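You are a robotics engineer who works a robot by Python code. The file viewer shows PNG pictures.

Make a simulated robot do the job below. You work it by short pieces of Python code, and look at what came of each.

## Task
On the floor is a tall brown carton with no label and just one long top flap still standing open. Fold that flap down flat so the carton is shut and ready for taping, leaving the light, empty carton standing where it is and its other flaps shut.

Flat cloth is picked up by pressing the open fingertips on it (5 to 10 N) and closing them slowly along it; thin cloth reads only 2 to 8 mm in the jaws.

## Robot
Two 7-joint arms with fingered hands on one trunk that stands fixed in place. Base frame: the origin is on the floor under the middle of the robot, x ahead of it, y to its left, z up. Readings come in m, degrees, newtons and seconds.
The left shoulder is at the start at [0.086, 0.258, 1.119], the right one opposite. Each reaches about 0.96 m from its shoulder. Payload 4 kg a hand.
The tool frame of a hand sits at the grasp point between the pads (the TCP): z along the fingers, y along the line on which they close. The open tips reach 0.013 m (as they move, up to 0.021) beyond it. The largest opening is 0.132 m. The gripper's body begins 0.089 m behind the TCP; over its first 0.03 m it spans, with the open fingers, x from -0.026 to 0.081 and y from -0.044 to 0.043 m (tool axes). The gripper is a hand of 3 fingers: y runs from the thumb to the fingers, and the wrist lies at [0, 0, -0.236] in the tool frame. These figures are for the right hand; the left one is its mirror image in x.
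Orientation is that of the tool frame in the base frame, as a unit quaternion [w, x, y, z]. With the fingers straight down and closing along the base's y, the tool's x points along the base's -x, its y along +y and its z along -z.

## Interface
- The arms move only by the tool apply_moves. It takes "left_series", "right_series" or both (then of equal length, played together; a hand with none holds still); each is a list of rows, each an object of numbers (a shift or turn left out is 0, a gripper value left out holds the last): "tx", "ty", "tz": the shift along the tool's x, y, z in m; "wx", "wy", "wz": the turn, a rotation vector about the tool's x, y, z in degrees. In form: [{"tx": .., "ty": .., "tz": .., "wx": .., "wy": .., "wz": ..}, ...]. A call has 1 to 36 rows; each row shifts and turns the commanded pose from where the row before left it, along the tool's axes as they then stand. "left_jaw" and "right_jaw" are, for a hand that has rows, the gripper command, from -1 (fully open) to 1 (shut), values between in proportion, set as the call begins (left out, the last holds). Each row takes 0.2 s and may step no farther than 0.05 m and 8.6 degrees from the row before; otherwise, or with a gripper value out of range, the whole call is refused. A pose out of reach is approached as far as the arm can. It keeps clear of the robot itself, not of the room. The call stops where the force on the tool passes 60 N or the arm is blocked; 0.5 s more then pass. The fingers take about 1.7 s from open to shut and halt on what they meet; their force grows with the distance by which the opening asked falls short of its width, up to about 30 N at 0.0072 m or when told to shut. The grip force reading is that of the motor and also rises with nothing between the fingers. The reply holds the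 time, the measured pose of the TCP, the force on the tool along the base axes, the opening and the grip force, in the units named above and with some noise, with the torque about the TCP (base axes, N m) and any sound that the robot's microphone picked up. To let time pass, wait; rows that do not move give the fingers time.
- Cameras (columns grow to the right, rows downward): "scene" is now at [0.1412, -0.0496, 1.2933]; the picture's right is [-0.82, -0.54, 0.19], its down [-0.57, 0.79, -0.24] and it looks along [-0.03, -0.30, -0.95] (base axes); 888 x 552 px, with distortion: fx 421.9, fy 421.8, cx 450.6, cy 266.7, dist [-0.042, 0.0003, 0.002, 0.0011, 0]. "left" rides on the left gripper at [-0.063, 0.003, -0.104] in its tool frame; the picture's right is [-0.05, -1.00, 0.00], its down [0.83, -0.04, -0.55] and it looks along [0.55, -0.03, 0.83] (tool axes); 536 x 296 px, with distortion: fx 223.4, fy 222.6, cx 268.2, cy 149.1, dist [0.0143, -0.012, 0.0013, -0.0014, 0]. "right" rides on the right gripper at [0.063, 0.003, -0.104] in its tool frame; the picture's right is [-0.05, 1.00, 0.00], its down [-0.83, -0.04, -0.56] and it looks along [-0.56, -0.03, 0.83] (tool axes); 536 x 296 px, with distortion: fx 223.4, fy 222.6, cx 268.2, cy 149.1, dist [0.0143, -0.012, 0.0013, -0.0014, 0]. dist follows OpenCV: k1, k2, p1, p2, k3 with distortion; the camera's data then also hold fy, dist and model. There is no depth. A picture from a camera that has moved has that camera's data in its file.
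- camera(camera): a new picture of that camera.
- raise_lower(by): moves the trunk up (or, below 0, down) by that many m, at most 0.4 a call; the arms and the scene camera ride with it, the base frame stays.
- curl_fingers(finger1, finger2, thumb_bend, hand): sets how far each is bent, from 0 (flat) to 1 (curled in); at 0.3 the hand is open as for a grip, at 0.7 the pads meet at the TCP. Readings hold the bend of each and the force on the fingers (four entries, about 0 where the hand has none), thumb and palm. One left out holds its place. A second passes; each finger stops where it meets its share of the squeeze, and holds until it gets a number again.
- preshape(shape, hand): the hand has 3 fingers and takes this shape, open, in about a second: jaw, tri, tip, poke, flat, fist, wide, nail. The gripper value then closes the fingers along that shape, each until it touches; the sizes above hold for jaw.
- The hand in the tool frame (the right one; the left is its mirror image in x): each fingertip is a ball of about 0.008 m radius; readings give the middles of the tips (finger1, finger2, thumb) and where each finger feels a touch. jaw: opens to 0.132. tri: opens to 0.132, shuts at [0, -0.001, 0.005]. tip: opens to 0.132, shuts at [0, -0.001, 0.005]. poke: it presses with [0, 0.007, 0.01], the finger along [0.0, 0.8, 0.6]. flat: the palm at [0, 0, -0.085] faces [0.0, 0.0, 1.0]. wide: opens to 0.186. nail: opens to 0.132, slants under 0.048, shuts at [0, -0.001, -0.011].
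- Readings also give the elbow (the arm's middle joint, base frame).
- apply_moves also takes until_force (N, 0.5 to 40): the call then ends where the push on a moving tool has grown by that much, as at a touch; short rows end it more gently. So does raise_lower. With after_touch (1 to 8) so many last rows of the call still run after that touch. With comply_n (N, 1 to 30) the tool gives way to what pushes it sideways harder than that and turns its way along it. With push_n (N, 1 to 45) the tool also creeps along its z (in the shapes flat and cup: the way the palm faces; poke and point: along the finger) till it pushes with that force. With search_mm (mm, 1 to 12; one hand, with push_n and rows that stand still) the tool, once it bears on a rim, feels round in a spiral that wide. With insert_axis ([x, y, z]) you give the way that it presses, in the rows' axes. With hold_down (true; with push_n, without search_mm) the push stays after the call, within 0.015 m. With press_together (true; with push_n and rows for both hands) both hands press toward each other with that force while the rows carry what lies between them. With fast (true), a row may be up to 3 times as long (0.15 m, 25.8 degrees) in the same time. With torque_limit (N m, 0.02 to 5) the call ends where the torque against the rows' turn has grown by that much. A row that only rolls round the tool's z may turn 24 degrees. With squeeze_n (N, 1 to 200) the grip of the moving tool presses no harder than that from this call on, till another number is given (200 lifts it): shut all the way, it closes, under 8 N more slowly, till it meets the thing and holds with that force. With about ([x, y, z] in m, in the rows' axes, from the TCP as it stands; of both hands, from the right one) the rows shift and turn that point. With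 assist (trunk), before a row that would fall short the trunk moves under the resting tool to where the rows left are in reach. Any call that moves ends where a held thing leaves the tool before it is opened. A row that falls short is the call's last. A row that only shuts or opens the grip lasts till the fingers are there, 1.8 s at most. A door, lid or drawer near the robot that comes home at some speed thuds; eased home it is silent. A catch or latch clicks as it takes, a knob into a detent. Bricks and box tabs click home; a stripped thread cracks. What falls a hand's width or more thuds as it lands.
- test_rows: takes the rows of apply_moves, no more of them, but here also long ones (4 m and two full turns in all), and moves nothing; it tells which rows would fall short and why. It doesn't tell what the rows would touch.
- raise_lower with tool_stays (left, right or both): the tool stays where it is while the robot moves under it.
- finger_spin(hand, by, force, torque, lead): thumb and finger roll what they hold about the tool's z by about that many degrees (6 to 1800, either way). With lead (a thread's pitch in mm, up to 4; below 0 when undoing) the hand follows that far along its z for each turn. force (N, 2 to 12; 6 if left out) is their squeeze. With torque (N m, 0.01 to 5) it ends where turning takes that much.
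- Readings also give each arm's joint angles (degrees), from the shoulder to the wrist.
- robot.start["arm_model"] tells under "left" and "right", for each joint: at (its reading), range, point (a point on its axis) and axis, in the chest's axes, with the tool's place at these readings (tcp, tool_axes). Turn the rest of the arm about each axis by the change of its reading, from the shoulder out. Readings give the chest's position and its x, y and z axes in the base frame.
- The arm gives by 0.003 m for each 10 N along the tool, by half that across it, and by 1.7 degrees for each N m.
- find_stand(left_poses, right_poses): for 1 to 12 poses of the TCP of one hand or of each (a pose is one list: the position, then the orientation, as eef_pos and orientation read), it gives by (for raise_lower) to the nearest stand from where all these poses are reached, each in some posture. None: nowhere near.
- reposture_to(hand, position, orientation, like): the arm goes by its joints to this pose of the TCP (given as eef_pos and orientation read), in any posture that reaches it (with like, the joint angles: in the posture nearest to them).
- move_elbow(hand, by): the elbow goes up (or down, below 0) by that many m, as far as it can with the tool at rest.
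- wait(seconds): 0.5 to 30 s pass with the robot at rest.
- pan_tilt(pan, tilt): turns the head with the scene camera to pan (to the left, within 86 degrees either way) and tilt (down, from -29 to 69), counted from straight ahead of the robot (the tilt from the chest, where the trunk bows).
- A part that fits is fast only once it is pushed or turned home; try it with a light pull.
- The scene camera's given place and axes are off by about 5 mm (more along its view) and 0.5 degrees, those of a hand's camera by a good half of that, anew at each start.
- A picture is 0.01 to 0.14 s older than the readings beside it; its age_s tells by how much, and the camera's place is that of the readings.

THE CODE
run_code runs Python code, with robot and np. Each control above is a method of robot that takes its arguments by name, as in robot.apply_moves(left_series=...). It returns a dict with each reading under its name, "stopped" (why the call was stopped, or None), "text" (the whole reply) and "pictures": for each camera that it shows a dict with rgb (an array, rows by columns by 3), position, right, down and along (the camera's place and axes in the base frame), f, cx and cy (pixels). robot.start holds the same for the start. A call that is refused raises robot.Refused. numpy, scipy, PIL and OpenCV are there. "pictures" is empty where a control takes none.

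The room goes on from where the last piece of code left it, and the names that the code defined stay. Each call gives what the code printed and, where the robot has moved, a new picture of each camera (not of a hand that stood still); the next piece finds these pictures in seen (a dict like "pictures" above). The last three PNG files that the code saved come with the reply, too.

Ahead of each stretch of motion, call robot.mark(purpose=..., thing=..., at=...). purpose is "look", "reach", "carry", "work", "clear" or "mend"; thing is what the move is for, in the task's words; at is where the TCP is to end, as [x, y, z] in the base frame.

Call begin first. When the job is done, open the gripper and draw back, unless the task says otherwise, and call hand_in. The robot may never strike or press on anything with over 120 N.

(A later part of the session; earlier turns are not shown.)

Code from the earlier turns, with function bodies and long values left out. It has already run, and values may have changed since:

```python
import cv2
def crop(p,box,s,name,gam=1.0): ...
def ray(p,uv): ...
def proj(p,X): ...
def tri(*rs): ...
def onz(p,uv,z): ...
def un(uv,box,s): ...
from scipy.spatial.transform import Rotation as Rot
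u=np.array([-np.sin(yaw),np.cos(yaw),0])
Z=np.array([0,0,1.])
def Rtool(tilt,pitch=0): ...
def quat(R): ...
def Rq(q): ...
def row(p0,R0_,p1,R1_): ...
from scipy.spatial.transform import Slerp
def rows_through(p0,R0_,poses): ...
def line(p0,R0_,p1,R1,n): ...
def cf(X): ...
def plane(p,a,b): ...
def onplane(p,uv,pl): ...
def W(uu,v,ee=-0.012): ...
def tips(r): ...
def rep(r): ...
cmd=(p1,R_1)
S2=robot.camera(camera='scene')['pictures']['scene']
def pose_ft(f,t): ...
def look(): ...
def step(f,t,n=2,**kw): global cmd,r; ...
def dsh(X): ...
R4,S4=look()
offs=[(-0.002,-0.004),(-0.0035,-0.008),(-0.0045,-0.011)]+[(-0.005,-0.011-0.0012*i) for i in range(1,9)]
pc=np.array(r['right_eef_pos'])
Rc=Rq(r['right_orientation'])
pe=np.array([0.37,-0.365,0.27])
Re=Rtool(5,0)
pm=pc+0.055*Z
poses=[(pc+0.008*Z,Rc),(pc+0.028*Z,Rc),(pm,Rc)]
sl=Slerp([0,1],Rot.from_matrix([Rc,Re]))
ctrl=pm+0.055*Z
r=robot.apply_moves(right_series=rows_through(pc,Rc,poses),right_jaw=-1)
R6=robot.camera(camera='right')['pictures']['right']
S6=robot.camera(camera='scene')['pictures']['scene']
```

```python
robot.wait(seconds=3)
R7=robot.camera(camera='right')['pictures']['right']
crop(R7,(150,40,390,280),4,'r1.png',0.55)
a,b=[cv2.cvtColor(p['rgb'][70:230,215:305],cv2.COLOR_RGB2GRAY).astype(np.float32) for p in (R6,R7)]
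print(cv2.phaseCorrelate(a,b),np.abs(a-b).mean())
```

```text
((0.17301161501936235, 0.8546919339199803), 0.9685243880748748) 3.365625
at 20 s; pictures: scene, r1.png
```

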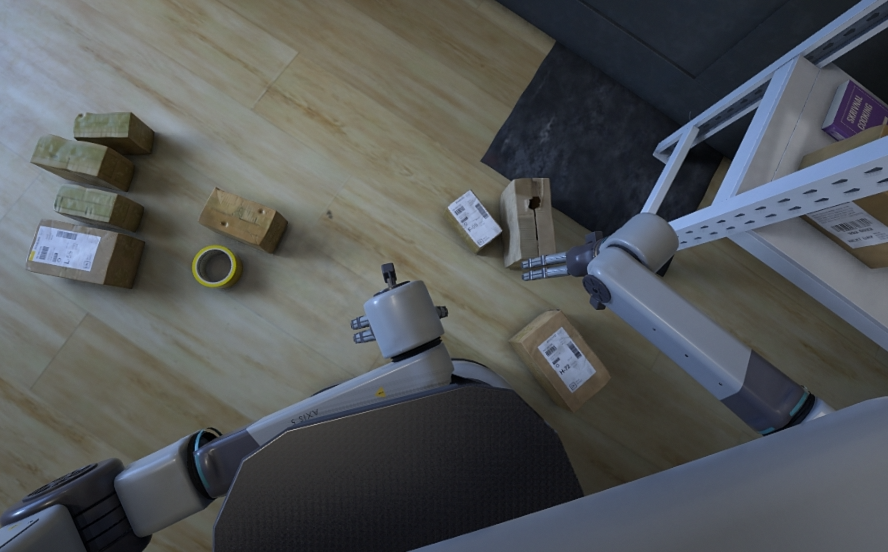

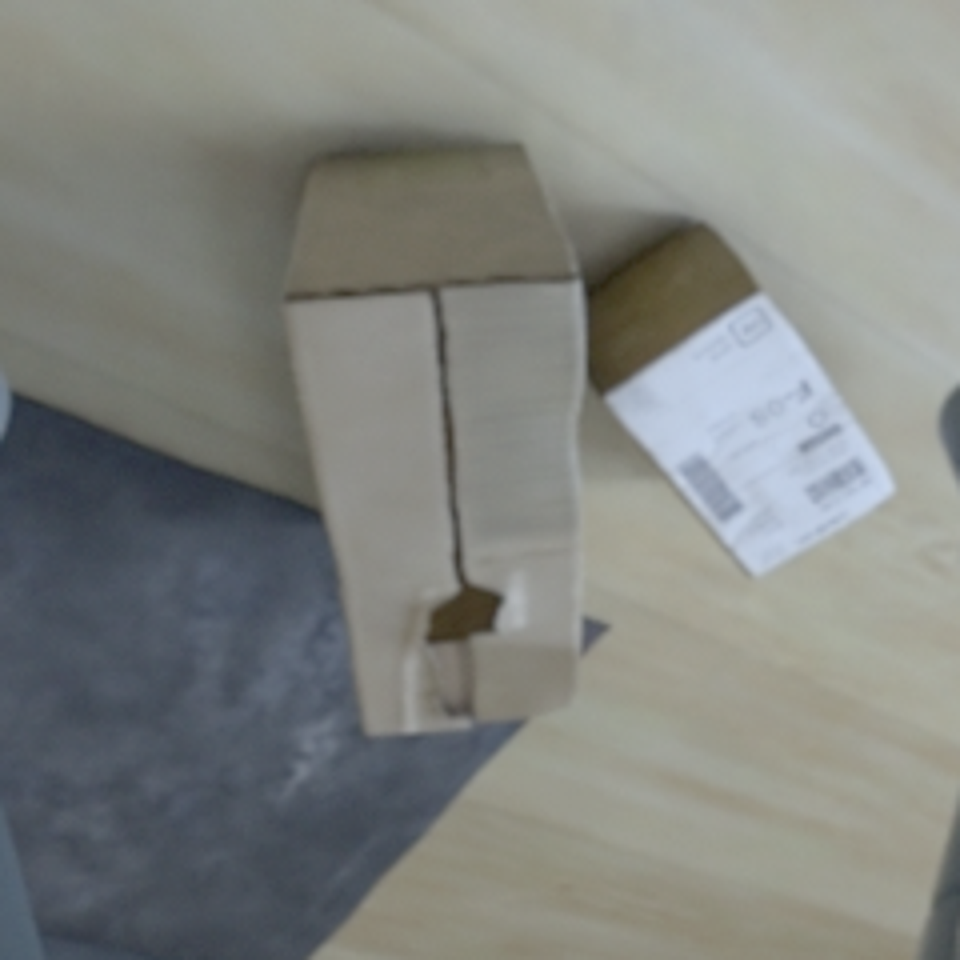

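Request:
hand_in()

```text
Handed in.
```

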